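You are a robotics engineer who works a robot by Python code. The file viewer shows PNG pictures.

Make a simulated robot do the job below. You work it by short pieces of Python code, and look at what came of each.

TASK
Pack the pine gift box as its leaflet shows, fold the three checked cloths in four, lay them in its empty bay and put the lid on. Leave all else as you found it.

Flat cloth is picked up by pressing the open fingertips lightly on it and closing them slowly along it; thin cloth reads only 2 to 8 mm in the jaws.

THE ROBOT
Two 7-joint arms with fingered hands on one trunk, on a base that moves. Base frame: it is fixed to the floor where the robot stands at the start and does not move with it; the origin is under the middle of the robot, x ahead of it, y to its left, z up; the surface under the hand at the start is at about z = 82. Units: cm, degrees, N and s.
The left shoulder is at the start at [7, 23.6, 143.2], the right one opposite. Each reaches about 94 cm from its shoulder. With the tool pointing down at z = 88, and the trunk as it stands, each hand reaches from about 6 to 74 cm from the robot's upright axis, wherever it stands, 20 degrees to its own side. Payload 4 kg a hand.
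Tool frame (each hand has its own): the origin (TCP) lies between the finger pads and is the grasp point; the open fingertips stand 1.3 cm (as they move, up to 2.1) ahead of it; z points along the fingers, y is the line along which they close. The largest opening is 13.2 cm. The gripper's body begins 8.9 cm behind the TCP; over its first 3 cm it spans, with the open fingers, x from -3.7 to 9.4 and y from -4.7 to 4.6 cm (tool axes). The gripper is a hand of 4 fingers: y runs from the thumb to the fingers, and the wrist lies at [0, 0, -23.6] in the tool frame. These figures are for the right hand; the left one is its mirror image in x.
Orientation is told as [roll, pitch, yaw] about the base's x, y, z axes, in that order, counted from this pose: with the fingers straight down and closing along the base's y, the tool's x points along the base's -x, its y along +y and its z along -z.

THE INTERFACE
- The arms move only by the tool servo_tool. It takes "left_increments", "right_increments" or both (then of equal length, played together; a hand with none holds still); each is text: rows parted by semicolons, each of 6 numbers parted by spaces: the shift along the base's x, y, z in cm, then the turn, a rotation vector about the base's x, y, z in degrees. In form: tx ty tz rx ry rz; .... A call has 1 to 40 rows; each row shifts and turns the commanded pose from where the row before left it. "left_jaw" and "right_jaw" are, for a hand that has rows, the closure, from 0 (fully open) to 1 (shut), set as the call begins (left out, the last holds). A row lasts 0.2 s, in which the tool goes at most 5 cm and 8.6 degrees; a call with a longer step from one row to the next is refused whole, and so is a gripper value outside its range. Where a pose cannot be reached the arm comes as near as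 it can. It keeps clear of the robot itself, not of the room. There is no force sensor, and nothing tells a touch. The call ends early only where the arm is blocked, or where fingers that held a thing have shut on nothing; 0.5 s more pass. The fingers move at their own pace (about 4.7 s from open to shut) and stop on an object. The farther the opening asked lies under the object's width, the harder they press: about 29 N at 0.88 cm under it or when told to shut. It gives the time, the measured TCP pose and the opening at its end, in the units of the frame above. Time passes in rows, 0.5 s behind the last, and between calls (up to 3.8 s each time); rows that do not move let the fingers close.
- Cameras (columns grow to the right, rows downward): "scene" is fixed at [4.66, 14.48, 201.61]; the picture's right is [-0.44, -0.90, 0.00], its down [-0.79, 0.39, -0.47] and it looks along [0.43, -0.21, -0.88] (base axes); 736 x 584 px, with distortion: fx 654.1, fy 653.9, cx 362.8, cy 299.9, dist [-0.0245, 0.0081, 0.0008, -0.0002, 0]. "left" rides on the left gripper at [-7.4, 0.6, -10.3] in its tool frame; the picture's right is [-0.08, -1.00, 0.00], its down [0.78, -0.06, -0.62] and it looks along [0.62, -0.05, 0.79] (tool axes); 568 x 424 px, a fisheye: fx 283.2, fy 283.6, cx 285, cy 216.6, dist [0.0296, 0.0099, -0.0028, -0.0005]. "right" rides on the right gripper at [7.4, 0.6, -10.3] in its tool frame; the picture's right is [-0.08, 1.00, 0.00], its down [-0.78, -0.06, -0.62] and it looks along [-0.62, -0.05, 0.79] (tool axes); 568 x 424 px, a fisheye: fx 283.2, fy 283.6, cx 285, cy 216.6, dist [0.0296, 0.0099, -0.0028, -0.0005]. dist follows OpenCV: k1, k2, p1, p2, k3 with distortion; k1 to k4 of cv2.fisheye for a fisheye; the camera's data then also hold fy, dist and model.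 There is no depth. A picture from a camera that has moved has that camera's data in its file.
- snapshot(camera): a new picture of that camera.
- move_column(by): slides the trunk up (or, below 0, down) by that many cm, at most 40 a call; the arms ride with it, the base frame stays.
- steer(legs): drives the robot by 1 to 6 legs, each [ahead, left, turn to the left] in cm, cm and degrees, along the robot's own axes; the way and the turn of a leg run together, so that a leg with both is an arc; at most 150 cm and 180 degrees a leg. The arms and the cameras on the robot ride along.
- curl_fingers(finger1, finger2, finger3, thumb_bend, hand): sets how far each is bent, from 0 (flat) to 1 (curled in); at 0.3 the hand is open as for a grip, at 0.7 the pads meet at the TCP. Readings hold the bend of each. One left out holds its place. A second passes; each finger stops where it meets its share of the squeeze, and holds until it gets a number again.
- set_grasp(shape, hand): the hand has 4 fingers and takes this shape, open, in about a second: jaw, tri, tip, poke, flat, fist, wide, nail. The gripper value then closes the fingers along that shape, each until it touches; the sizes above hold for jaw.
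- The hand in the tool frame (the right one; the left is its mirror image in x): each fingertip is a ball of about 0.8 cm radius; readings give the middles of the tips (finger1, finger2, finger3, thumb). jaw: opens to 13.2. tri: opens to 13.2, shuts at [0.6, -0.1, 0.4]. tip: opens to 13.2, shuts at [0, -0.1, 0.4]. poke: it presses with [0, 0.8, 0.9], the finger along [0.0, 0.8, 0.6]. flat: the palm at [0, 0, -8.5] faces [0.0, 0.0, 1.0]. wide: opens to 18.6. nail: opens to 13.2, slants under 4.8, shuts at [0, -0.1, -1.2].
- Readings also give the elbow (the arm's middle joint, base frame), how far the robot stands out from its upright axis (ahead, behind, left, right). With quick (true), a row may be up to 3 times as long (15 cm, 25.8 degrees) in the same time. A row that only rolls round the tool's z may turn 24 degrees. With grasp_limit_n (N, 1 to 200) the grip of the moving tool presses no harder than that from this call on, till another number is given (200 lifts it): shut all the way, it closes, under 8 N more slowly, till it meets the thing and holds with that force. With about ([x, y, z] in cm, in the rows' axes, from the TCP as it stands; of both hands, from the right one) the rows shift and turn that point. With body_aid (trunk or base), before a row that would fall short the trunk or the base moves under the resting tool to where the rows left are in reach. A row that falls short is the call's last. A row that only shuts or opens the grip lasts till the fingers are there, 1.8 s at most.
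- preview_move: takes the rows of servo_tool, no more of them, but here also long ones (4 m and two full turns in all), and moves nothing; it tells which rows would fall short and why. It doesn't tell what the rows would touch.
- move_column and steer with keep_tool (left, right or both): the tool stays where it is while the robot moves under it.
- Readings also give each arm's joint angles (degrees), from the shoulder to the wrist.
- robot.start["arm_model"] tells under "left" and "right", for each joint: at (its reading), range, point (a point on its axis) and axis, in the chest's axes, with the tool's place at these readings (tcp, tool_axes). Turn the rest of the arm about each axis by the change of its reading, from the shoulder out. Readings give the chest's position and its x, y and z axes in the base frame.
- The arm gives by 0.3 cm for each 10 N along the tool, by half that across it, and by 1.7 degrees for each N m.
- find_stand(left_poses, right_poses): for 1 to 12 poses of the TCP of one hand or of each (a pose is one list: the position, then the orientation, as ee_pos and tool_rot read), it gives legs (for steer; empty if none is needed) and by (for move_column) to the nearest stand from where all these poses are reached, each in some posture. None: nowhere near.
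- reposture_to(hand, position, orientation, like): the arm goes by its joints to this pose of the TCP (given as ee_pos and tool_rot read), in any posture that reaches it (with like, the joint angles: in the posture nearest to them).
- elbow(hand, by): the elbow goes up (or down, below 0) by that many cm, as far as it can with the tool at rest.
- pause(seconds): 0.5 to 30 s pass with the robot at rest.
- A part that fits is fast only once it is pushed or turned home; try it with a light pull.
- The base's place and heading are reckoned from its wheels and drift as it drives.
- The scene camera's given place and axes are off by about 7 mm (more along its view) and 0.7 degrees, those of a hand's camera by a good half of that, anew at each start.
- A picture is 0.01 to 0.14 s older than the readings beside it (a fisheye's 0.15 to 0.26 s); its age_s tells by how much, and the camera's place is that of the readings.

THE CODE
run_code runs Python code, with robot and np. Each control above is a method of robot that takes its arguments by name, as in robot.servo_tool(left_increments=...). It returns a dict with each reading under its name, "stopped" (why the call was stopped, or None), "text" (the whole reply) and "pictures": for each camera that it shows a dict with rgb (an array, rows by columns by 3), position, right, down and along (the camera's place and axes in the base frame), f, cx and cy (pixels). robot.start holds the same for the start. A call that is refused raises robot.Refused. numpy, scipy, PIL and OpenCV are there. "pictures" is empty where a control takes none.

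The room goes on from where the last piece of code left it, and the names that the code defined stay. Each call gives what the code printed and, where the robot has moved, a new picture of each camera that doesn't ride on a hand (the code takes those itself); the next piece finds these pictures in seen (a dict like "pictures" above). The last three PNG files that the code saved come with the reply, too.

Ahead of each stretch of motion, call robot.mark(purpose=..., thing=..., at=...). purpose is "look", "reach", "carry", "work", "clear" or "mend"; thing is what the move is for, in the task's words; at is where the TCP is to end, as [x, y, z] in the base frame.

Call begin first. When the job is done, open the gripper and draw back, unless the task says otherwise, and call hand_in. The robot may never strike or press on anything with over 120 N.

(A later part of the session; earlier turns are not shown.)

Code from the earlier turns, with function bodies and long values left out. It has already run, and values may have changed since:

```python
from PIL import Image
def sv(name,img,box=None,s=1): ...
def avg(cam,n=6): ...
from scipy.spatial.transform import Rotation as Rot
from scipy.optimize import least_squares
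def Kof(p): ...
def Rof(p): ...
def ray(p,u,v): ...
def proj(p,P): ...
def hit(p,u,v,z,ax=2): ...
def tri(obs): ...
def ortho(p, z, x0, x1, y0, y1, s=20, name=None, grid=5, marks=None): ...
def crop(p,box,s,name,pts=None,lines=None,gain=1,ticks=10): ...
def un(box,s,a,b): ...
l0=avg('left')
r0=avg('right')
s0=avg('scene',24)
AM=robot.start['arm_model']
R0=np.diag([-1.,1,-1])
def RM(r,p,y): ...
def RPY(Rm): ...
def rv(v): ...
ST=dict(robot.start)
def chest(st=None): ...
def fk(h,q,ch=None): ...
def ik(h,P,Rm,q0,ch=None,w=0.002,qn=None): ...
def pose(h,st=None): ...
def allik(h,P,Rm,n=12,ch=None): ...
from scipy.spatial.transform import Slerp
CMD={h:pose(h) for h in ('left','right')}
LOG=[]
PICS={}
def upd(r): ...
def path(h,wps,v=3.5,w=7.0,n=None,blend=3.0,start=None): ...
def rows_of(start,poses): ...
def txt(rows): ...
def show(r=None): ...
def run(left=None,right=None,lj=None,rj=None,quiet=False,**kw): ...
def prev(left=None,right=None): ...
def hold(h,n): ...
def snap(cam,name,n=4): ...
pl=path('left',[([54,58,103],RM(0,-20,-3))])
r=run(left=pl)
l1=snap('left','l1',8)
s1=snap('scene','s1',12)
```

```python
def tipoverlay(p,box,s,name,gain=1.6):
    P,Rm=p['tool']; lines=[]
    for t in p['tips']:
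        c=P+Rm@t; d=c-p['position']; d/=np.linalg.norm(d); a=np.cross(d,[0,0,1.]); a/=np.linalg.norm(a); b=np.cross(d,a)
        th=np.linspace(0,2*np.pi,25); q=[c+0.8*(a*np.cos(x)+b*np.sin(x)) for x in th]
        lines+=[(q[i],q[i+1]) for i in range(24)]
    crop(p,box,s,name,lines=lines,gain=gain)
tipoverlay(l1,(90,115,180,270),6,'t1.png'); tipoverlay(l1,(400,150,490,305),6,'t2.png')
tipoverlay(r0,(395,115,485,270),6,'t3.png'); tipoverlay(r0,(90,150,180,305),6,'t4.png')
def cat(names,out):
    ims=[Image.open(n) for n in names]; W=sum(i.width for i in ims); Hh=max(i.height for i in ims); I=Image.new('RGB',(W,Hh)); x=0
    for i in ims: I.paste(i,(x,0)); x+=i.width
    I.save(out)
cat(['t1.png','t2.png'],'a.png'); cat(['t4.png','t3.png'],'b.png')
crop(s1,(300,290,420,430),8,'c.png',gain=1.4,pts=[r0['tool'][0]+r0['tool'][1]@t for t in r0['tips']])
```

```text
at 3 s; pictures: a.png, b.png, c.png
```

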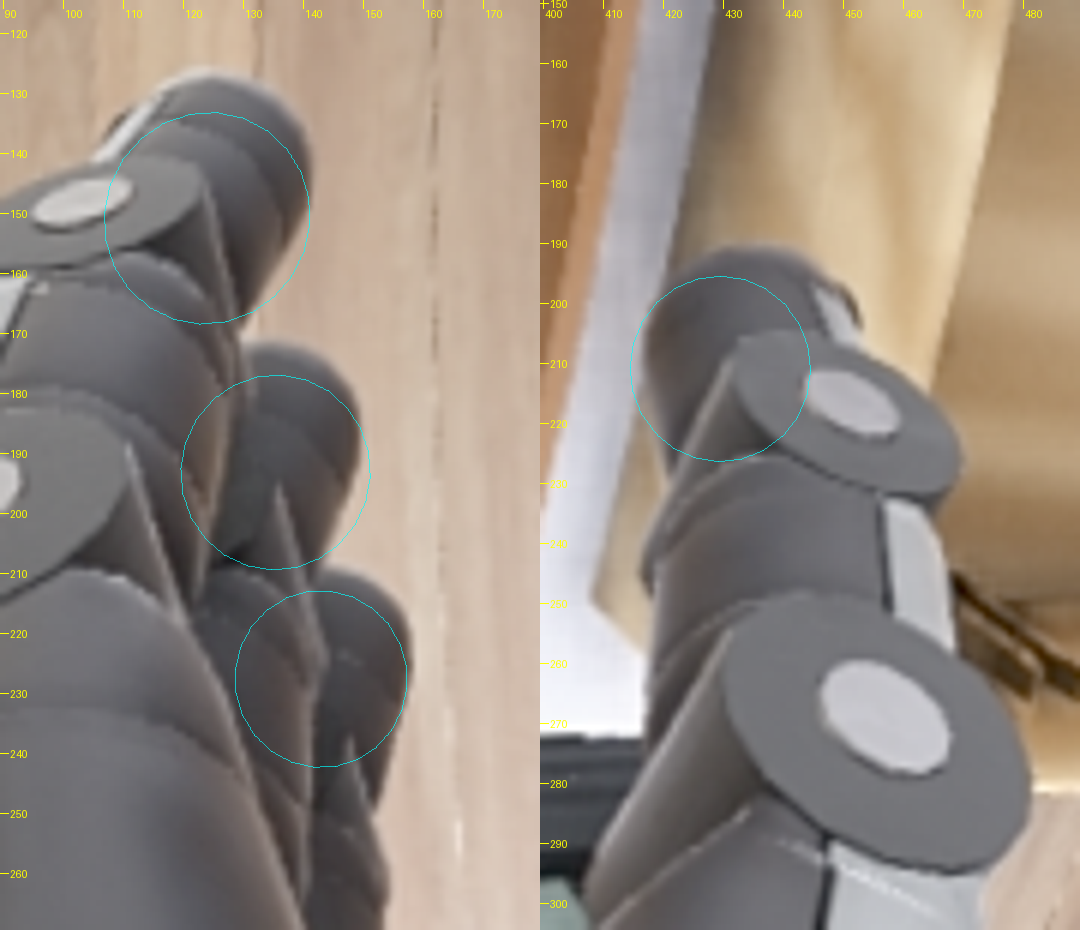

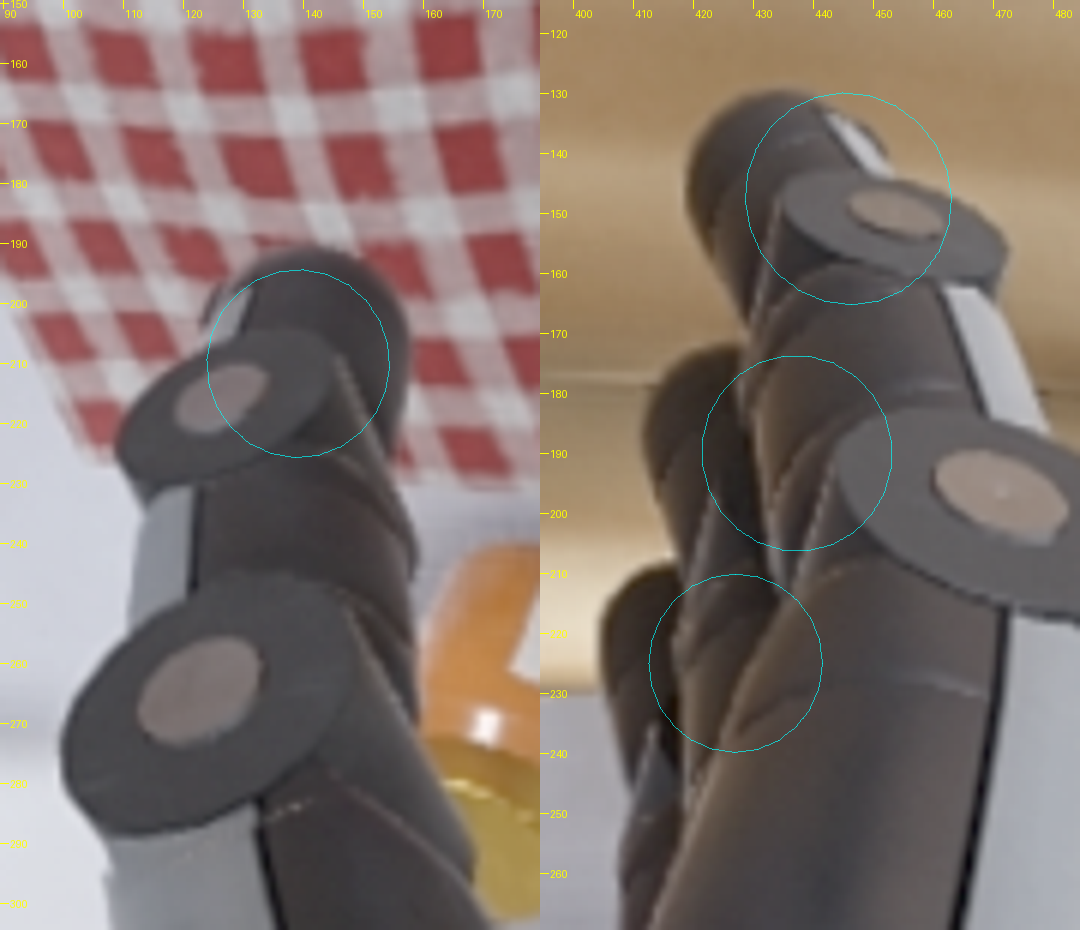

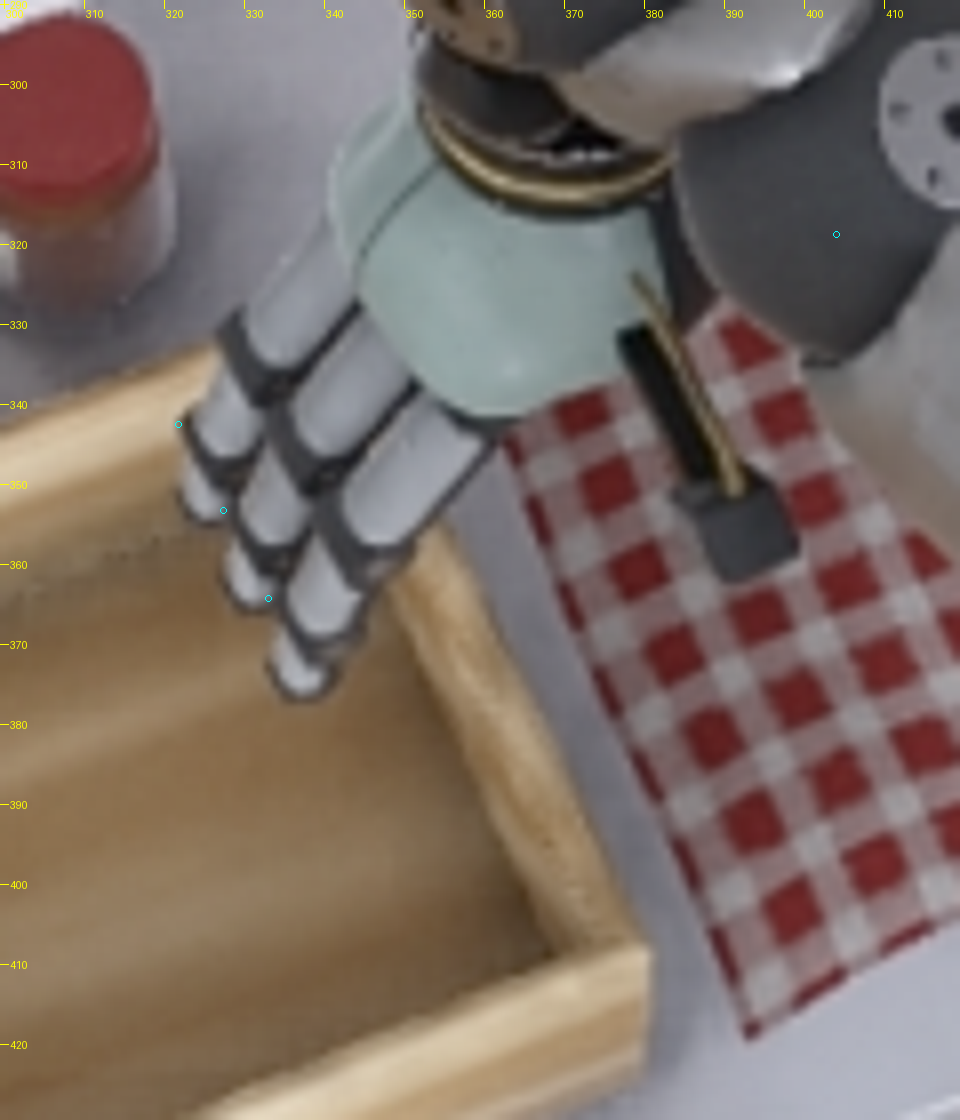

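```python
def corr(p,c,e=None):
    q=dict(p); Rc=Rof(p); pos=p['position']+Rc@c[:3]; Rc=Rc@rv(c[3:6])
    if e is not None and 'tool' in p:
        Re=rv(e[3:]); t=p['tool'][0]; pos=Re@(pos-t)+t+e[:3]; Rc=Re@Rc
    q['position']=pos; q['right'],q['down'],q['along']=Rc.T; return q
M0=dict(zt=(82,.5),bx=(49.5,3),by=(17.5,3),byaw=(-2.5,3),BL=(45,3),BW=(18,3),BH=(8.5,3),wt=(.6,.15),
        rx=(54,3),ry=(45,3),ryaw=(-3,3),dz=(.4,.3),DH=(5,2),DL=(16.5,2),LL=(25,3),pitch=(8.4,1),dt=(.6,.15),
        y1=(15,1),y2=(10,1),y3=(5,1),x1=(0,1),x2=(0,1),x3=(0,1),
        t1=(0,3),t2=(0,3),t3=(0,3),t4=(0,3),g1=(13,2),gp=(8.4,1),gd=(.7,.3),gh=(6,1),gw=(1.2,.4),ft=(.6,.2))
def Bp(m,a,b,z): # box frame: a away from robot, b to the left, z over the table
    return np.array([m['bx'],m['by'],m['zt']])+rv([0,0,m['byaw']])@np.array([a,b,z])
def Dp(m,i,a,b,z): # divider i in the rack (1 long ... 4 plain), z over its lower edge
    y=m.get('y%d'%i,0); x=m.get('x%d'%i,0)
    return np.array([m['rx'],m['ry'],m['zt']+m['dz']])+rv([0,0,m['ryaw']])@(np.array([x,y,0])+rv([m['t%d'%i],0,0])@np.array([a,b,z]))
OBS=[] # (picture,u,v,function or name,sigma)
def ob(pic,u,v,f,sg=0.7): OBS.append((pic,u,v,f,sg))
def dtop(i,s): return lambda m:Dp(m,i,s*(m['LL'] if i==1 else m['DL'])/2,0,m['DH'])
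def dbot(i,s,side=0): return lambda m:Dp(m,i,s*(m['LL'] if i==1 else m['DL'])/2,side*m['dt']/2,0)
def notch(s): return lambda m:Dp(m,1,s*m['pitch']/2,0,m['DH'])
def bc(sa,sb,top): return lambda m:Bp(m,sa*m['BW']/2,sb*m['BL']/2,top*m['BH'])
def bi(sa,sb,top): return lambda m:Bp(m,sa*(m['BW']/2-m['wt']),sb*(m['BL']/2-m['wt']),m['BH'] if top else m['ft'])
for u,v,f in [(82.6,426.4,dtop(4,1)),(102,510.5,dtop(4,-1)),(113,516.4,dbot(4,-1)),(55.4,436.9,dtop(3,1)),(73,522.4,dtop(3,-1)),(85.2,528,dbot(3,-1)),
  (27.2,448,dtop(2,1)),(43.2,535.4,dtop(2,-1)),(56.6,539.9,dbot(2,-1)),(17.9,574.5,dtop(1,-1)),(32.6,576.1,dbot(1,-1)),(10.1,526.4,notch(-1)),(0.8,478.5,notch(1)),
  (133,512.2,bc(-1,1,1)),(148.3,522.6,bc(-1,1,0)),(108.7,417.3,bc(1,1,1)),(380.7,408,bc(-1,-1,1)),(380,423,bc(-1,-1,0)),(128.8,432,bi(1,1,0)),(112,418.5,bi(1,1,1)),
  (393.2,419.5,'redNL'),(466,266.3,'blueFL'),(452,273.5,'redFR'),(506.8,373.3,'redNR'),(520.3,365,'blueNL')]: ob('s1',u,v,f,0.5)
for u,v,f in [(273.7,26.5,dtop(1,1)),(255.7,272.9,dtop(1,-1)),(266.1,111.5,notch(1)),(259.9,200.9,notch(-1)),(323.7,76.1,dtop(2,1)),(306.3,239.7,dtop(2,-1)),
  (374.5,84.1,dtop(3,1)),(352.5,242.1,dtop(3,-1)),(420.7,93.5,dtop(4,1)),(395.1,244.5,dtop(4,-1)),(376.9,225.5,dbot(4,-1,1)),(396.7,97.1,dbot(4,1,1)),(339.3,223.9,dbot(3,-1,1)),(355.9,89.5,dbot(3,1,1)),
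  (234.7,264.1,'Ttl'),(433.5,117,bc(1,1,0)),(407.8,249.5,bc(-1,1,0))]: ob('l1',u,v,f)
for u,v,f in [(92.2,72.2,dtop(1,-1)),(119.5,62.8,dbot(1,-1,-1)),(132.5,28.2,dtop(2,-1)),(182.8,26.2,dtop(3,-1)),(237.8,28.2,dtop(4,-1)),(102.8,82.2,'Ttl'),(294.8,75.8,bc(-1,1,1)),(308.5,59.5,bi(-1,1,0))]: ob('l0',u,v,f)
for u,v,f in [(308.3,232.5,bc(1,-1,1)),(316.5,226.8,bi(1,-1,1)),(325.5,8.5,bi(-1,-1,1)),(273,2,'redNL'),(88.5,229,'blueFL'),(43,46,'redNR'),(26.5,58,'blueNL')]: ob('r0',u,v,f,1.0)
FREE={'Ttl':[40,62,0],'redNL':[39,-8,.15],'blueFL':[62,-37,.15],'redFR':[62,-34,.15],'redNR':[37,-32,.15],'blueNL':[37,-35,.15]}
SIL=[('l1',0,123.5,127),('l1',0,141,144),('l1',1,134,171.5),('l1',1,149.5,188),('l1',2,145,209.5),('l1',2,158,224),('l1',3,434,190.5),('l1',3,416.5,207),
     ('r0',0,434,129.5),('r0',0,418.5,146),('r0',1,426,172),('r0',1,411.5,187),('r0',2,417,208.5),('r0',2,404.3,221),('r0',3,140,190.5),('r0',3,157.5,207)]
def tipf(pic,i): return lambda m:PICS[pic]['tool'][0]+PICS[pic]['tool'][1]@PICS[pic]['tips'][i]
for i,(u,v) in enumerate([(337,373.3),(331,362.3),(325.2,351)]): ob('s1',u,v,tipf('r0',i),1.5)
LOBS=[] # (picture,u,v,f(m)->(A,B),sigma): pixel lies on the line AB
CAL={c:np.zeros(6) for c in ('left','right','scene')}; PE={}; M={k:v[0] for k,v in M0.items()}
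def ba(verbose=True):
    global M
    keys=list(M0); fr=list(FREE); pics=sorted({o[0] for o in OBS+LOBS if PICS[o[0]]['cam']!='scene'}); cams=list(CAL)
    x0=np.r_[[M.get(k,M0[k][0]) for k in keys],np.concatenate([CAL[c] for c in cams]),np.concatenate([PE.get(p,np.zeros(6)) for p in pics]),np.concatenate([FREE[k][:2] for k in fr])]
    def unp(x):
        m=dict(zip(keys,x)); i=len(keys); cal={c:x[i+6*j:i+6*j+6] for j,c in enumerate(cams)}; i+=18
        pe={p:x[i+6*j:i+6*j+6] for j,p in enumerate(pics)}; i+=6*len(pics)
        fp={k:np.array([x[i+2*j],x[i+2*j+1],m['zt']+FREE[k][2]]) for j,k in enumerate(fr)}
        return m,cal,pe,fp
    def res(x):
        m,cal,pe,fp=unp(x); out=[]
        cp={n:corr(PICS[n],cal[PICS[n]['cam']],pe.get(n)) for n in {o[0] for o in OBS+LOBS}}
        for n,u,v,f,sg in OBS: out+=list((proj(cp[n],fp[f] if isinstance(f,str) else f(m))-[u,v])/sg)
        for n,u,v,f,sg in LOBS:
            A,B=f(m); c=cp[n]; nn=np.cross(A-c['position'],B-c['position']); out.append(ray(c,u,v)@nn/np.linalg.norm(nn)*c['f']/sg)
        for n,i,u,v in SIL:
            c=corr(PICS[n],cal[PICS[n]['cam']]); out.append((np.linalg.norm(np.cross(tipf(n,i)(m)-c['position'],ray(c,u,v)))-(0.97 if i==3 else .82))/.07)
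        out+=[(m[k]-M0[k][0])/M0[k][1] for k in keys]
        for c in cams: out+=list(cal[c]/([.6,.6,1,.6,.6,.6] if c=='scene' else [.3,.3,.4,.35,.35,.35]))
        for p in pics: out+=list(pe[p]/[.15,.15,.15,.2,.2,.2])
        return np.array(out)
    s=least_squares(res,x0,loss='soft_l1',f_scale=2,x_scale='jac',max_nfev=25)
    m,cal,pe,fp=unp(s.x); M=m; CAL.update(cal); PE.update(pe)
    for k in fr: FREE[k][:2]=fp[k][:2]
    if verbose:
        sd=np.sqrt(np.diag(np.linalg.inv(s.jac.T@s.jac)))
        print(' '.join('%s=%.2f(%.2f)'%(k,m[k],sd[i]) for i,k in enumerate(keys))); print(CAL); print(PE)
        rr=res(s.x); e=rr[:2*len(OBS)].reshape(-1,2)
        for o,ee in zip(OBS,e):
            if np.abs(ee).max()>2: print('big',o[:3],ee*o[4])
        el=rr[2*len(OBS):2*len(OBS)+len(LOBS)]
        for o,ee in zip(LOBS,el):
            if abs(ee)>2: print('bigline',o[:3],round(ee*o[4],1))
        print('rms',np.sqrt((e**2).mean()),'sil',rr[2*len(OBS)+len(LOBS):][:len(SIL)])
def C(n):
    p=PICS[n] if isinstance(n,str) else n
    return corr(p,CAL[p['cam']],PE.get(n) if isinstance(n,str) else None)
ba()
for i in (1,2,3,4): print(i,Dp(M,i,0,0,M['DH']))
print(FREE)
```

```text
zt=82.27(0.18) bx=49.35(0.10) by=17.03(0.09) byaw=-3.37(0.18) BL=44.90(0.15) BW=17.98(0.10) BH=8.66(0.16) wt=0.71(0.05) rx=53.33(0.12) ry=44.72(0.13) ryaw=-3.51(0.21) dz=0.64(0.13) DH=5.44(0.11) DL=16.12(0.07) LL=24.74(0.14) pitch=8.65(0.09) dt=0.56(0.11) y1=15.03(0.11) y2=10.05(0.11) y3=5.02(0.07) x1=-0.06(0.06) x2=-0.06(0.05) x3=-0.01(0.04) t1=0.45(0.91) t2=0.58(1.01) t3=0.34(0.74) t4=-0.00(0.74) g1=13.00(2.00) gp=8.40(1.00) gd=0.70(0.30) gh=6.00(1.00) gw=1.20(0.40) ft=0.67(0.18)
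{'left': array([-0.15,  0.04,  0.36, -0.37,  0.1 , -0.35]), 'right': array([ 0.25,  0.07, -0.51, -0.07, -0.01,  0.3 ]), 'scene': array([-0.07, -0.49,  0.11,  0.46, -0.22,  1.13])}
{'l0': array([ 0.02, -0.07, -0.06,  0.16, -0.  ,  0.16]), 'l1': array([-0.09,  0.07, -0.  , -0.13,  0.11, -0.09]), 'r0': array([ 0.02, -0.07,  0.02,  0.06, -0.02, -0.17])}
big ('s1', 17.9, 574.5) [-0.23 -1.51]
big ('s1', 0.8, 478.5) [1.2  0.02]
big ('s1', 112, 418.5) [1.18 0.35]
big ('l0', 308.5, 59.5) [-7.54 -1.21]
rms 1.20333522533627 sil [-0.19  0.14  0.34 -0.91 -0.01  0.86 -0.22  0.02 -0.04 -0.16  0.05  0.49 -0.58  0.23  0.45  0.03]
1 [54.19 59.68 88.36]
2 [53.88 54.69 88.36]
3 [53.63 49.69 88.36]
4 [53.33 44.72 88.36]
{'Ttl': [np.float64(39.595915327040046), np.float64(63.53875585585308), 0], 'redNL': [np.float64(38.59515076531899), np.float64(-7.391169707173797), 0.15], 'blueFL': [np.float64(61.489230452477194), np.float64(-37.26186397640601), 0.15], 'redFR': [np.float64(61.25724402990728), np.float64(-33.70958982798066), 0.15], 'redNR': [np.float64(36.70982210455647), np.float64(-31.656768668980252), 0.15], 'blueNL': [np.float64(36.996908777972145), np.float64(-34.901255253678656), 0.15]}
at 3 s; pictures: none, as the robot has not moved
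```

```python
OBS[:]=[o for o in OBS if o[:3]!=('l0',308.5,59.5)]
crop(l0,(355,55,535,135),8,'a.png',gain=1.5)
crop(r0,(480,25,568,75),9,'t1.png',gain=1.6); crop(r0,(495,165,568,230),9,'t2.png',gain=1.5); cat(['t1.png','t2.png'],'b.png')
crop(s1,(120,360,270,485),9.5,'c.png',gain=1.5)
```

```text
at 3 s; pictures: t2.png, b.png, c.png
```

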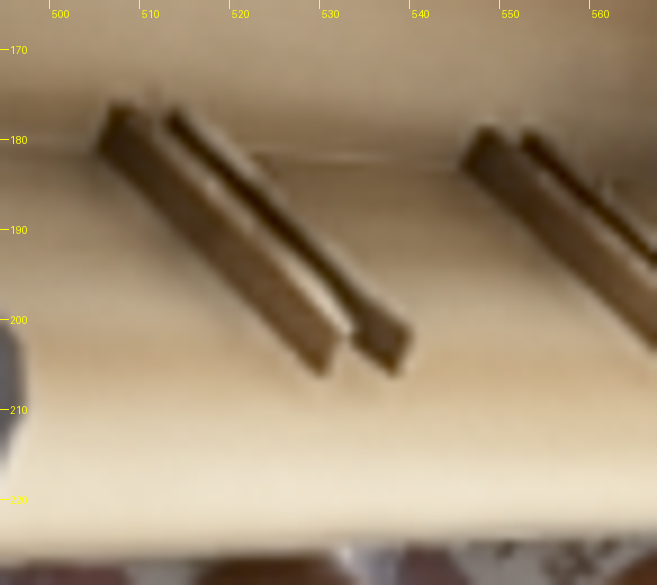

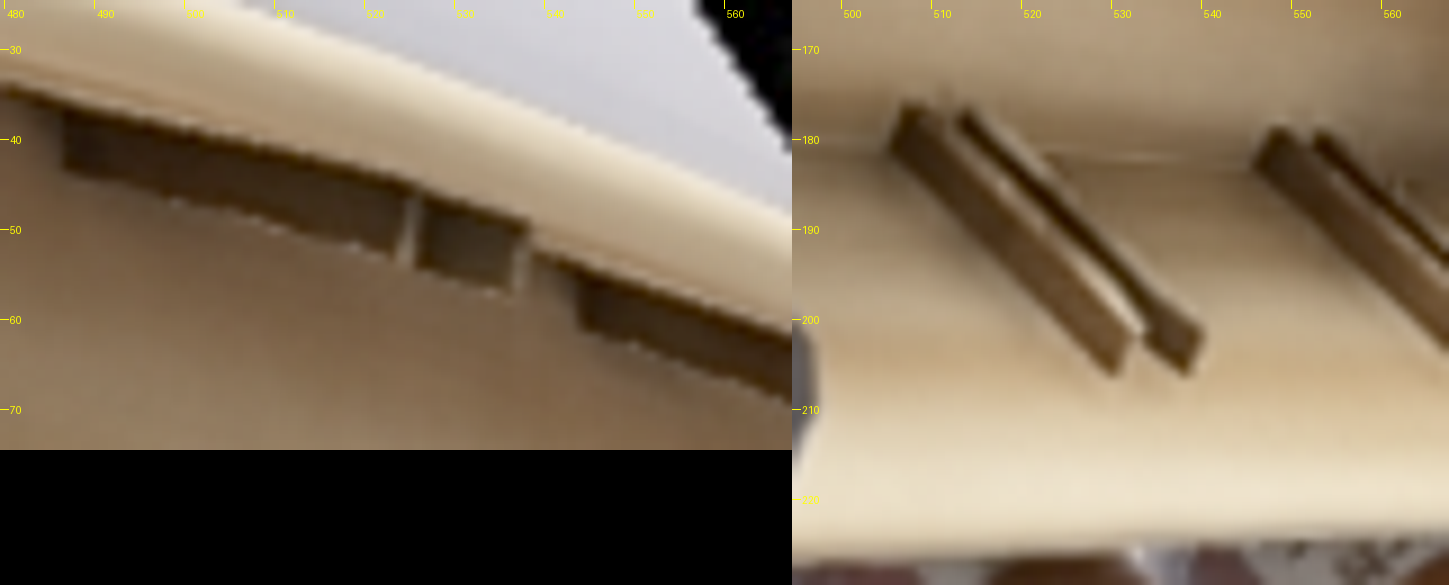

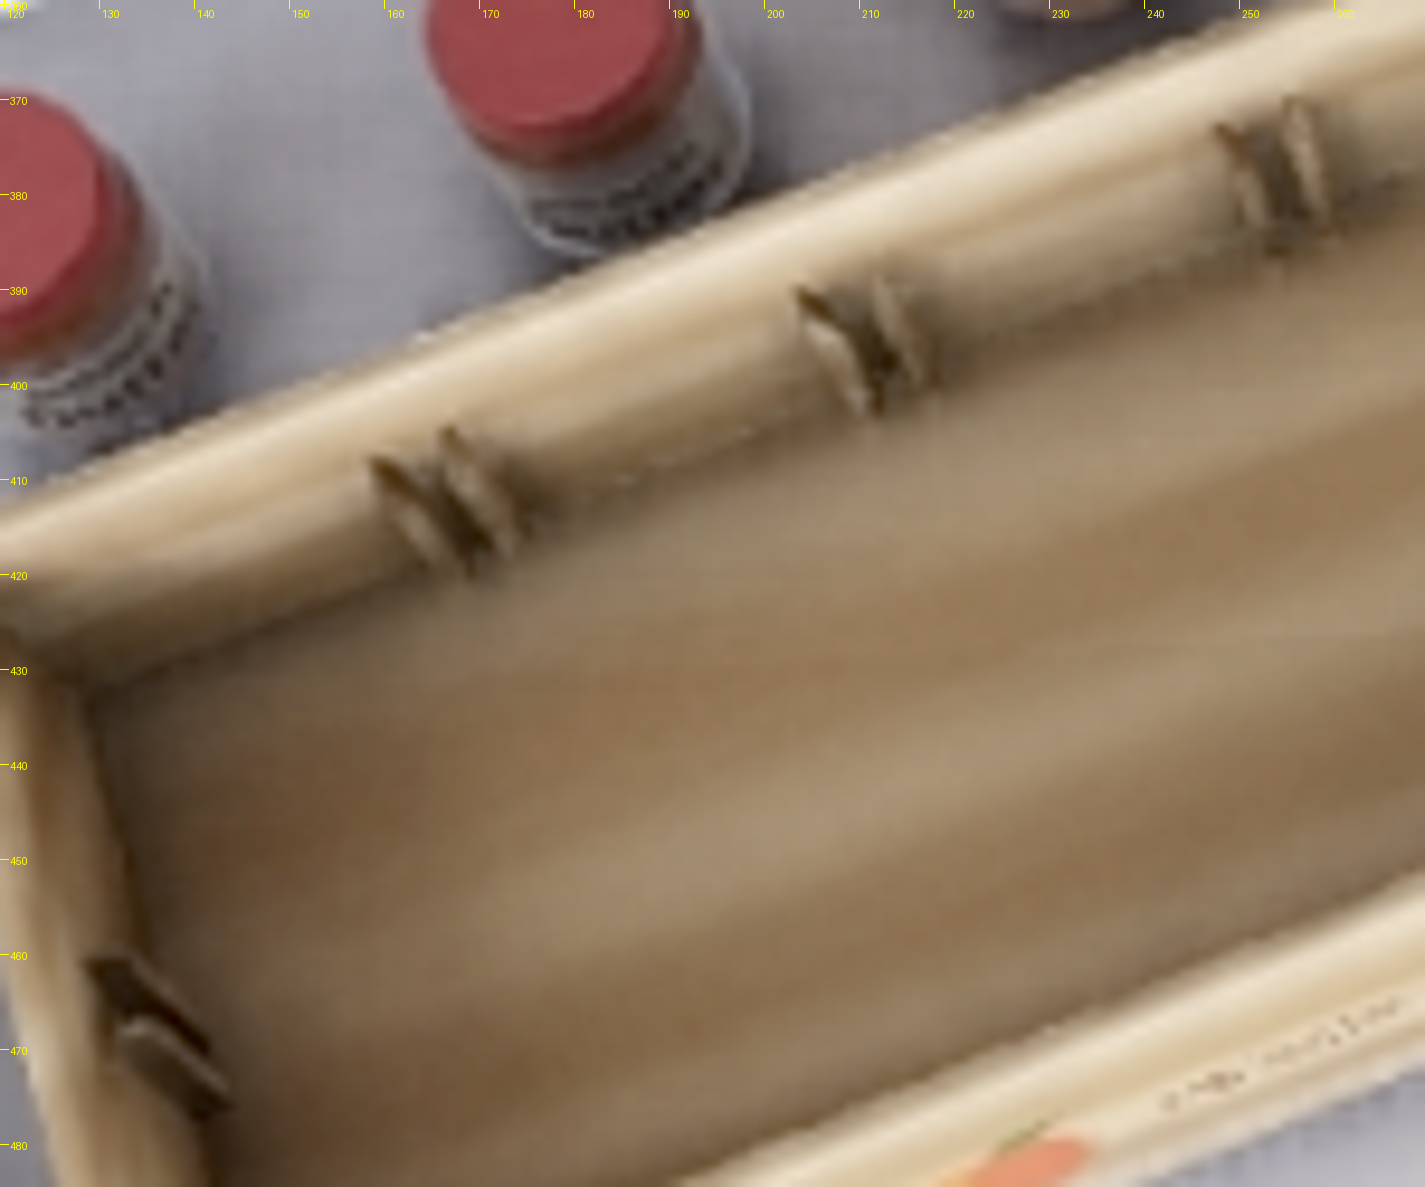

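```python
def gt(side,j,s,e): return lambda m:Bp(m,side*(m['BW']/2-m['wt']-e*m['gd']),m['g1']-j*m['gp']+s*m['gw']/2,m['gh'])
def ge(s,e): return lambda m:Bp(m,s*m['gw']/2,m['BL']/2-m['wt']-e*m['gd'],m['gh'])
for u,v,f in [(158.7,407.7,gt(1,0,1,0)),(166.8,404.7,gt(1,0,-1,0)),(203.8,389.8,gt(1,1,1,0)),(212.2,386.5,gt(1,1,-1,0)),(247.8,372.7,gt(1,2,1,0)),(256,369.8,gt(1,2,-1,0)),
  (128.5,460.7,ge(1,0)),(131,469,ge(-1,0)),(133.2,460,ge(1,1)),(135.5,467.8,ge(-1,1))]: ob('s1',u,v,f,0.7)
for u,v,f in [(530.3,206.3,gt(1,2,-1,0)),(532.5,201.5,gt(1,2,-1,1)),(538.3,206.3,gt(1,2,1,0)),(540.5,201.3,gt(1,2,1,1)),(524.5,53.5,gt(-1,2,-1,1)),(537,57,gt(-1,2,1,1))]: ob('r0',u,v,f,1)
for u,v,f in [(513.5,145.5,gt(1,0,1,1)),(522,148,gt(1,0,-1,1)),(553.5,159,gt(1,1,1,1)),(559.3,161,gt(1,1,-1,1)),(481,266.3,gt(-1,0,1,0)),(489.3,266.3,gt(-1,0,-1,0)),(522.3,266,gt(-1,1,1,0)),(528.3,266,gt(-1,1,-1,0)),(553.7,265,gt(-1,2,1,0)),(558,265,gt(-1,2,-1,0))]: ob('l1',u,v,f,1)
M0['gw']=(1.6,.4); M0['gp']=(8.6,.3)
ba()
def boxlines(m=None):
    m=m or M; ls=[]; cs=[(1,1),(1,-1),(-1,-1),(-1,1)]
    for i in range(4):
        a,b=cs[i],cs[(i+1)%4]
        ls+=[(bc(*a,1)(m),bc(*b,1)(m)),(bi(*a,1)(m),bi(*b,1)(m)),(bi(*a,0)(m),bi(*b,0)(m))]
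    for s in (1,-1):
        ls.append((ge(s,0)(m),ge(s,1)(m)))
        for side in (1,-1):
            for j in range(3): ls.append((gt(side,j,s,0)(m),gt(side,j,s,1)(m)))
    return ls
crop(C('l0'),(280,30,568,170),5,'a.png',gain=1.5,lines=boxlines())
crop(C('l1'),(400,100,568,300),6,'b.png',gain=1.3,lines=boxlines())
crop(C('r0'),(290,0,568,250),4.5,'c.png',gain=1.3,lines=boxlines())
```

```text
zt=82.37(0.17) bx=49.20(0.11) by=16.99(0.09) byaw=-3.40(0.18) BL=45.06(0.15) BW=17.88(0.09) BH=8.67(0.14) wt=0.79(0.04) rx=53.21(0.12) ry=44.74(0.13) ryaw=-3.49(0.20) dz=0.62(0.13) DH=5.45(0.11) DL=16.10(0.07) LL=24.72(0.13) pitch=8.64(0.09) dt=0.57(0.11) y1=15.01(0.11) y2=10.03(0.11) y3=5.01(0.07) x1=-0.06(0.06) x2=-0.06(0.05) x3=-0.01(0.04) t1=0.53(0.89) t2=0.69(1.00) t3=0.39(0.73) t4=0.08(0.74) g1=13.45(0.09) gp=8.49(0.06) gd=0.80(0.06) gh=6.30(0.11) gw=1.55(0.08) ft=0.67(0.18)
{'left': array([-0.14, -0.  ,  0.33, -0.61,  0.08, -0.35]), 'right': array([ 0.47,  0.17, -0.44,  0.4 , -0.73,  0.22]), 'scene': array([-0.76, -0.56, -0.35,  0.43,  0.13,  1.06])}
{'l0': array([-0.03, -0.04,  0.07,  0.07,  0.06,  0.13]), 'l1': array([-0.15,  0.05,  0.01, -0.04,  0.1 , -0.04]), 'r0': array([ 0.14, -0.12, -0.13, -0.09,  0.16, -0.38])}
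big ('s1', 17.9, 574.5) [ 0.04 -1.55]
big ('s1', 0.8, 478.5) [1.13 0.08]
big ('s1', 128.8, 432) [-0.5  1.1]
big ('s1', 112, 418.5) [1.8  0.95]
big ('r0', 316.5, 226.8) [ 2.45 -0.18]
big ('r0', 325.5, 8.5) [-0.7  -2.06]
big ('r0', 530.3, 206.3) [-48.2    0.66]
big ('r0', 532.5, 201.5) [-47.77  -0.92]
big ('r0', 538.3, 206.3) [-45.09   0.53]
big ('r0', 540.5, 201.3) [-44.6   -0.73]
big ('r0', 524.5, 53.5) [ 4.34 -0.13]
big ('r0', 537, 57) [4.01 0.32]
rms 7.180802555967949 sil [-0.17  0.11  0.26 -0.99 -0.26  0.73 -0.4  -0.22 -0.56 -0.2  -0.02  0.71 -0.15  0.75  0.53  0.39]
at 3 s; pictures: a.png, b.png, c.png
```

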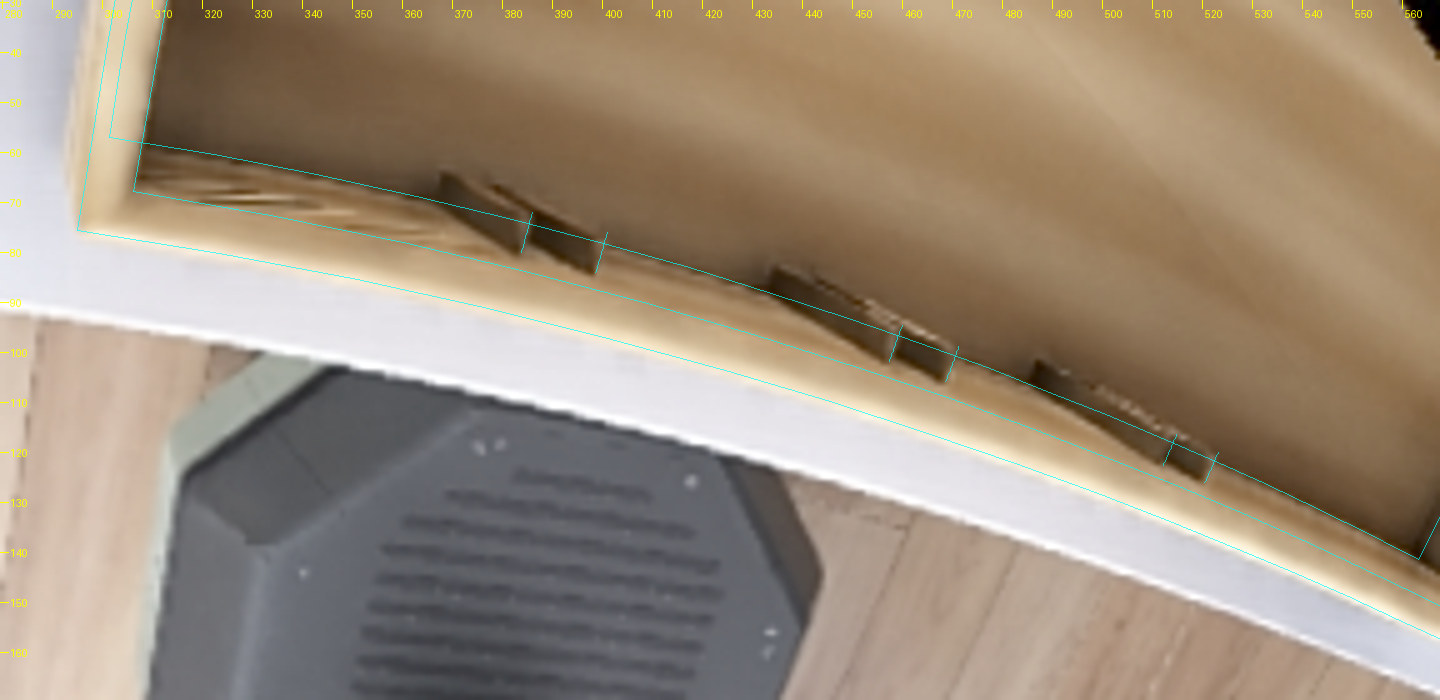

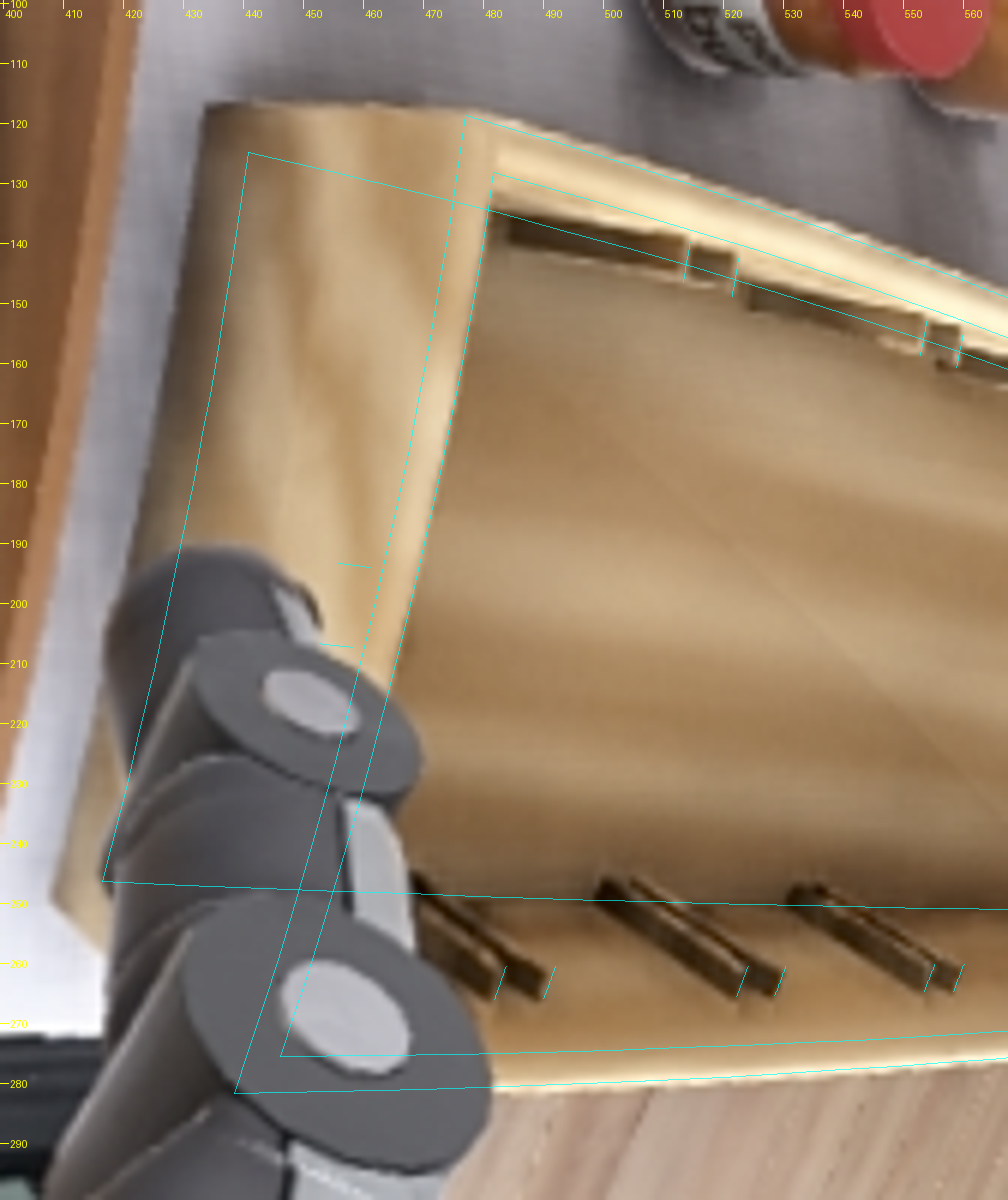

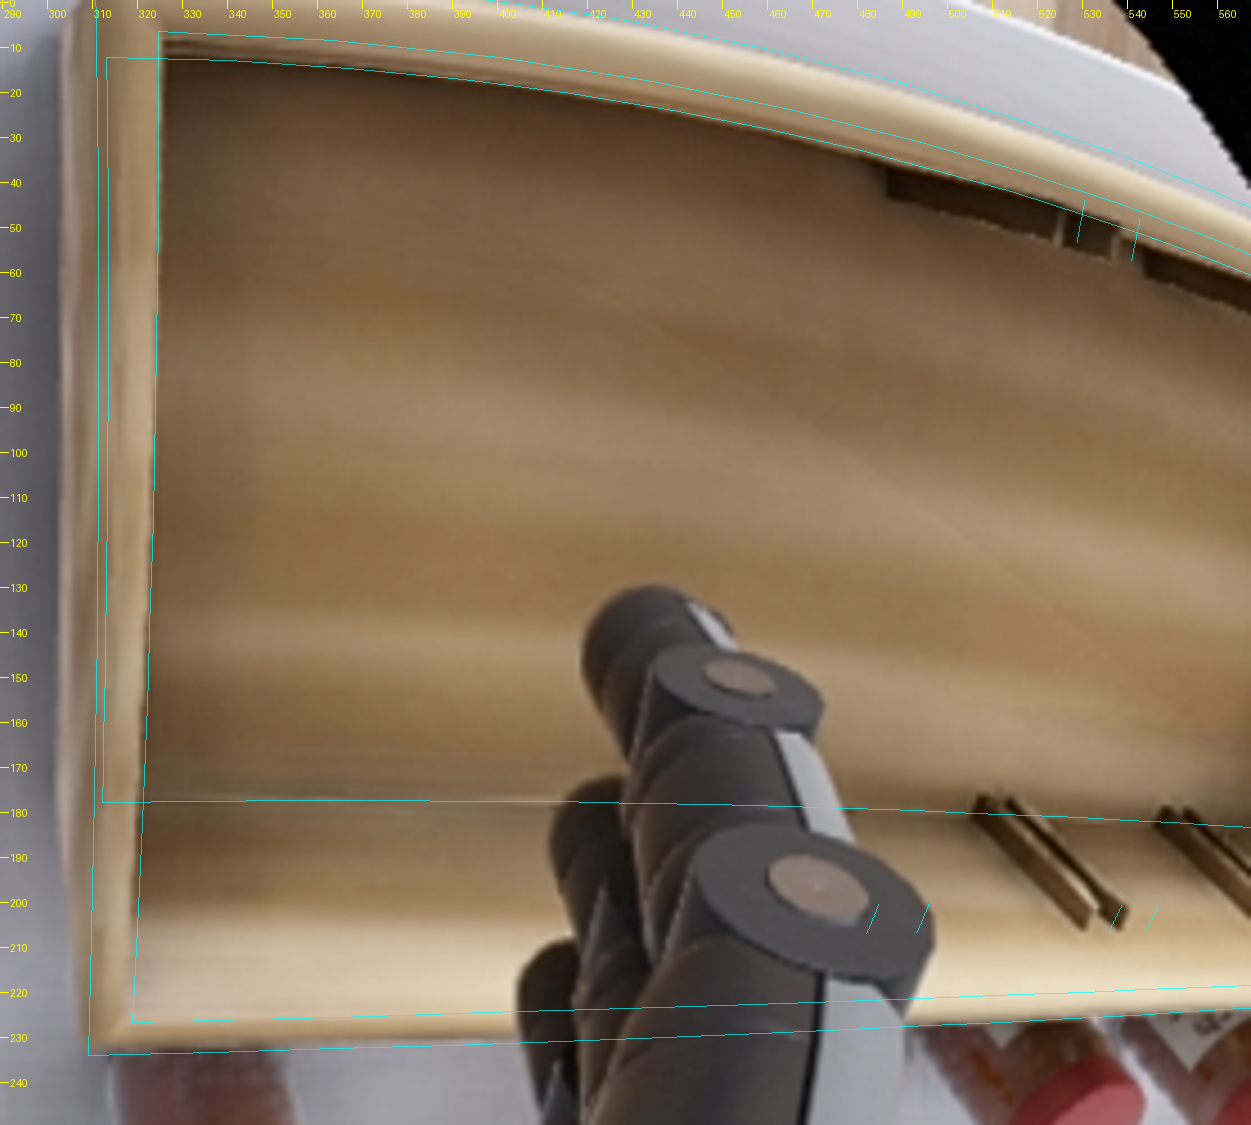

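```python
OBS[:]=[o for o in OBS if not(o[0]=='r0' and o[1]>530 and o[2]>200)]
for u,v,f in [(530.3,206.3,gt(1,1,-1,0)),(532.5,201.5,gt(1,1,-1,1)),(538.3,206.3,gt(1,1,1,0)),(540.5,201.3,gt(1,1,1,1))]: ob('r0',u,v,f,1)
for u,v,f in [(383.7,80.6,gt(-1,0,1,0)),(398.8,84.3,gt(-1,0,-1,0)),(457.5,102,gt(-1,1,1,0)),(468.3,106,gt(-1,1,-1,0)),(520,126,gt(-1,2,-1,0))]: ob('l0',u,v,f,1)
ba()
sc=C('s1')
for nm,uv in (('shelf back-left',(2,268)),('front-left top',(24.5,390.5)),('front mid top',(240,307)),('front right top',(619,169)),('lid BL',(34,262.5)),('lid BR',(311,168.5)),('lid FR',(353.5,251)),('lid FL',(56,362.5))):
    print(nm,[hit(sc,*uv,z) for z in (116,117,118,119)])
print('wall',hit(sc,0,397,82.3),hit(sc,20,388,82.3),hit(C('r0'),285,277,82.3))
print('jar',tri([(sc,119,383),(C('l1'),493.5,61.5)]),tri([(sc,178,362),(C('l1'),554,93.5),(C('r0'),530,252.5)]),tri([(sc,306.5,303.3),(C('r0'),340.5,278)]))
```

```text
zt=82.25(0.16) bx=49.27(0.10) by=17.00(0.09) byaw=-3.39(0.16) BL=44.94(0.14) BW=17.92(0.08) BH=8.78(0.13) wt=0.74(0.04) rx=53.29(0.12) ry=44.73(0.13) ryaw=-3.40(0.19) dz=0.65(0.13) DH=5.44(0.11) DL=16.13(0.07) LL=24.76(0.13) pitch=8.66(0.09) dt=0.58(0.11) y1=15.02(0.11) y2=10.04(0.11) y3=5.01(0.07) x1=-0.04(0.06) x2=-0.05(0.05) x3=-0.01(0.04) t1=0.42(0.89) t2=0.62(1.00) t3=0.40(0.73) t4=0.12(0.74) g1=13.37(0.07) gp=8.55(0.05) gd=0.75(0.05) gh=6.25(0.11) gw=1.55(0.06) ft=0.66(0.17)
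{'left': array([-0.15, -0.01,  0.34, -0.6 ,  0.11, -0.35]), 'right': array([ 0.33,  0.05, -0.49, -0.15, -0.24,  0.2 ]), 'scene': array([-0.32, -0.42, -0.11,  0.51, -0.09,  1.06])}
{'l0': array([ 0.01, -0.07,  0.04,  0.03,  0.05,  0.1 ]), 'l1': array([-0.09,  0.06, -0.04, -0.03,  0.11,  0.  ]), 'r0': array([ 0.01, -0.06, -0.05, -0.03, -0.04, -0.17])}
big ('s1', 17.9, 574.5) [-0.08 -1.5 ]
big ('s1', 0.8, 478.5) [1.15 0.07]
big ('s1', 112, 418.5) [1.46 0.55]
rms 0.6397868010033685 sil [-0.13  0.15  0.33 -0.95 -0.15  0.78 -0.28 -0.14 -0.05 -0.12  0.15  0.54 -0.4   0.3   0.31  0.2 ]
shelf back-left [array([ 78.53,  41.54, 116.  ]), array([ 77.68,  41.22, 117.  ]), array([ 76.82,  40.91, 118.  ]), array([ 75.97,  40.6 , 119.  ])]
front-left top [array([ 56.48,  42.98, 116.  ]), array([ 55.88,  42.65, 117.  ]), array([ 55.28,  42.32, 118.  ]), array([ 54.69,  41.99, 119.  ])]
front mid top [array([ 54.97,  10.89, 116.  ]), array([ 54.39,  10.93, 117.  ]), array([ 53.81,  10.98, 118.  ]), array([ 53.23,  11.02, 119.  ])]
front right top [array([ 50.37, -55.8 , 116.  ]), array([ 49.84, -54.98, 117.  ]), array([ 49.32, -54.16, 118.  ]), array([ 48.79, -53.34, 119.  ])]
lid BL [array([ 77.21,  36.79, 116.  ]), array([ 76.37,  36.53, 117.  ]), array([ 75.53,  36.27, 118.  ]), array([ 74.69,  36.01, 119.  ])]
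lid BR [array([ 74.27,  -9.67, 116.  ]), array([ 73.47,  -9.39, 117.  ]), array([ 72.66,  -9.11, 118.  ]), array([ 71.86,  -8.82, 119.  ])]
lid FR [array([ 56.1 ,  -8.64, 116.  ]), array([ 55.51,  -8.37, 117.  ]), array([ 54.92,  -8.1 , 118.  ]), array([ 54.32,  -7.82, 119.  ])]
lid FL [array([ 58.69,  37.91, 116.  ]), array([ 58.07,  37.63, 117.  ]), array([ 57.44,  37.36, 118.  ]), array([ 56.82,  37.09, 119.  ])]
wall [77.5  58.75 82.3 ] [77.57 54.79 82.3 ] [73.24 -9.32 82.3 ]
jar (array([66.2 , 35.67, 89.15]), [0.21, 0.21]) (array([65.12, 24.48, 89.21]), [0.16, 0.09, 0.07]) (array([65.34, -2.35, 89.3 ]), [0.15, 0.15])
at 3 s; pictures: none, as the robot has not moved
```

```python
G1=Dp(M,1,0,0,M['DH']-1.3); print(G1)
prev(left=path('left',[(G1,RM(0,-15,-3.4))]))
prev(left=path('left',[(G1,RM(0,-15,-3.4)),(G1+[0,0,9],None),([48,26,96],RM(0,-15,-93.4)),([49.8,26,87],None)],v=4.5,w=8))
qa=np.array(ST['left_joint angles'])
for P,o in (([53,59.7,98],(0,-15,-3.4)),(G1,(0,-15,-3.4)),([49.8,26,96],(0,-15,-93.4)),([49.8,26,87],(0,-15,-93.4))):
    print(P,o); qs=allik('left',P,RM(*o),n=10)
qb,e=ik('left',np.array([53,59.7,98.]),RM(0,-15,-3.4),[30,20,20,60,20,-80,20]); print(qb,e)
for t in np.linspace(0,1,11):
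    P,Rm,pts,ax=fk('left',qa+(qb-qa)*t); print(round(t,1),P,'wrist',pts[5],'elb',pts[3],RPY(Rm))
```

```text
[54.13 59.7  87.04]
left hand would fall short: row 4, 5, 6, 7, 8 (row 4: joint 1 at its end (1 is at the shoulder); short by 1.3 cm and 0.0 degrees; another posture of the arm reaches the last pose; with body_aid the robot looks for a place from which the rows are in reach)
left fingertips at the last pose, as now bent (base frame): [[56.8, 66.8, 87.3], [54.6, 67.0, 86.7], [52.3, 67.1, 86.1], [53.7, 52.0, 86.8]]
left hand would fall short: row 4, 5, 14, 15, 16, 17, 18, 19, 21, 22 (row 4: joint 1 at its end (1 is at the shoulder); short by 4.2 cm and 1.0 degrees; another posture of the arm reaches the last pose; with body_aid the robot looks for a place from which the rows are in reach)
left fingertips at the last pose, as now bent (base frame): [[57.0, 23.1, 87.3], [57.1, 25.3, 86.7], [57.2, 27.5, 86.1], [42.1, 26.2, 86.8]]
[53, 59.7, 98] (0, -15, -3.4)
[ -66.  138.  -15.   79.   10.   18. -134.] elbow [ 31.2   47.62 150.64]
[ 24.  55.  -2.  63. -80. -34. 150.] elbow [ 17.92  51.91 125.96]
[ 27.  14.  40.  77.  28. -96.  17.] elbow [ 24.2   33.78 114.6 ]
[ 101.   70. -138.   76.  -39.   11. -172.] elbow [ 21.22  55.47 143.59]
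[54.13 59.7  87.04] (0, -15, -3.4)
[ 23.  38.  15.  46. -60. -49. 115.] elbow [ 20.25  45.77 119.73]
[ 31.  11.  50.  59.  21. -77.  15.] elbow [ 25.94  32.7  115.34]
[  73.   60. -124.   58.  -28.   14. -172.] elbow [ 25.47  52.29 135.87]
[49.8, 26, 96] (0, -15, -93.4)
[  13.   -7.   17.  100.    9. -115.  -27.] elbow [ 17.44  20.11 110.09]
[49.8, 26, 87] (0, -15, -93.4)
[  12.  -10.   24.   88.   -2. -101.  -23.] elbow [ 16.75  18.72 110.06]
[ 26.83  13.48  40.81  77.47  26.17 -96.46  18.1 ] 0.0004206489075913698
0.0 [ 53.55  57.75 103.38] wrist [ 45.45  58.19 125.57] elb [ 21.08  54.53 151.13] [ -0.07 -20.06  -2.92]
0.1 [ 60.14  62.45 110.14] wrist [ 45.17  60.61 128.33] elb [ 16.15  56.82 148.76] [-14.92 -37.17  30.84]
0.2 [ 63.44  68.59 117.76] wrist [ 44.41  62.94 130.6 ] elb [ 11.97  58.1  145.05] [-46.32 -38.13  76.01]
0.3 [ 63.    75.53 124.34] wrist [ 43.27  65.11 132.13] elb [  8.93  58.33 140.29] [-69.64 -18.45 111.13]
0.4 [ 59.41  82.2  128.06] wrist [ 41.96  66.97 132.73] elb [  7.3  57.5 134.9] [-78.36  11.34 133.44]
0.5 [ 54.09  87.32 127.8 ] wrist [ 40.76  68.32 132.29] elb [  7.19  55.64 129.36] [-74.78  43.67 155.58]
0.6 [ 48.91  89.6  123.52] wrist [ 40.04  68.96 130.83] elb [  8.6   52.8  124.15] [ -33.36   68.24 -148.62]
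0.7 [ 45.63  88.08 116.31] wrist [ 40.1   68.64 128.56] elb [ 11.35  49.07 119.73] [ 28.65  53.8  -71.81]
0.8 [ 45.33  82.33 108.16] wrist [ 41.23  67.16 125.81] elb [ 15.14  44.55 116.5 ] [ 34.84  24.49 -45.93]
0.9 [ 48.09  72.58 101.38] wrist [ 43.52  64.34 123.05] elb [ 19.56  39.37 114.72] [ 23.47  -1.08 -26.54]
1.0 [53.  59.7 98. ] wrist [ 46.9   60.07 120.83] elb [ 24.15  33.71 114.54] [  0.  -15.   -3.4]
at 3 s; pictures: scene
```

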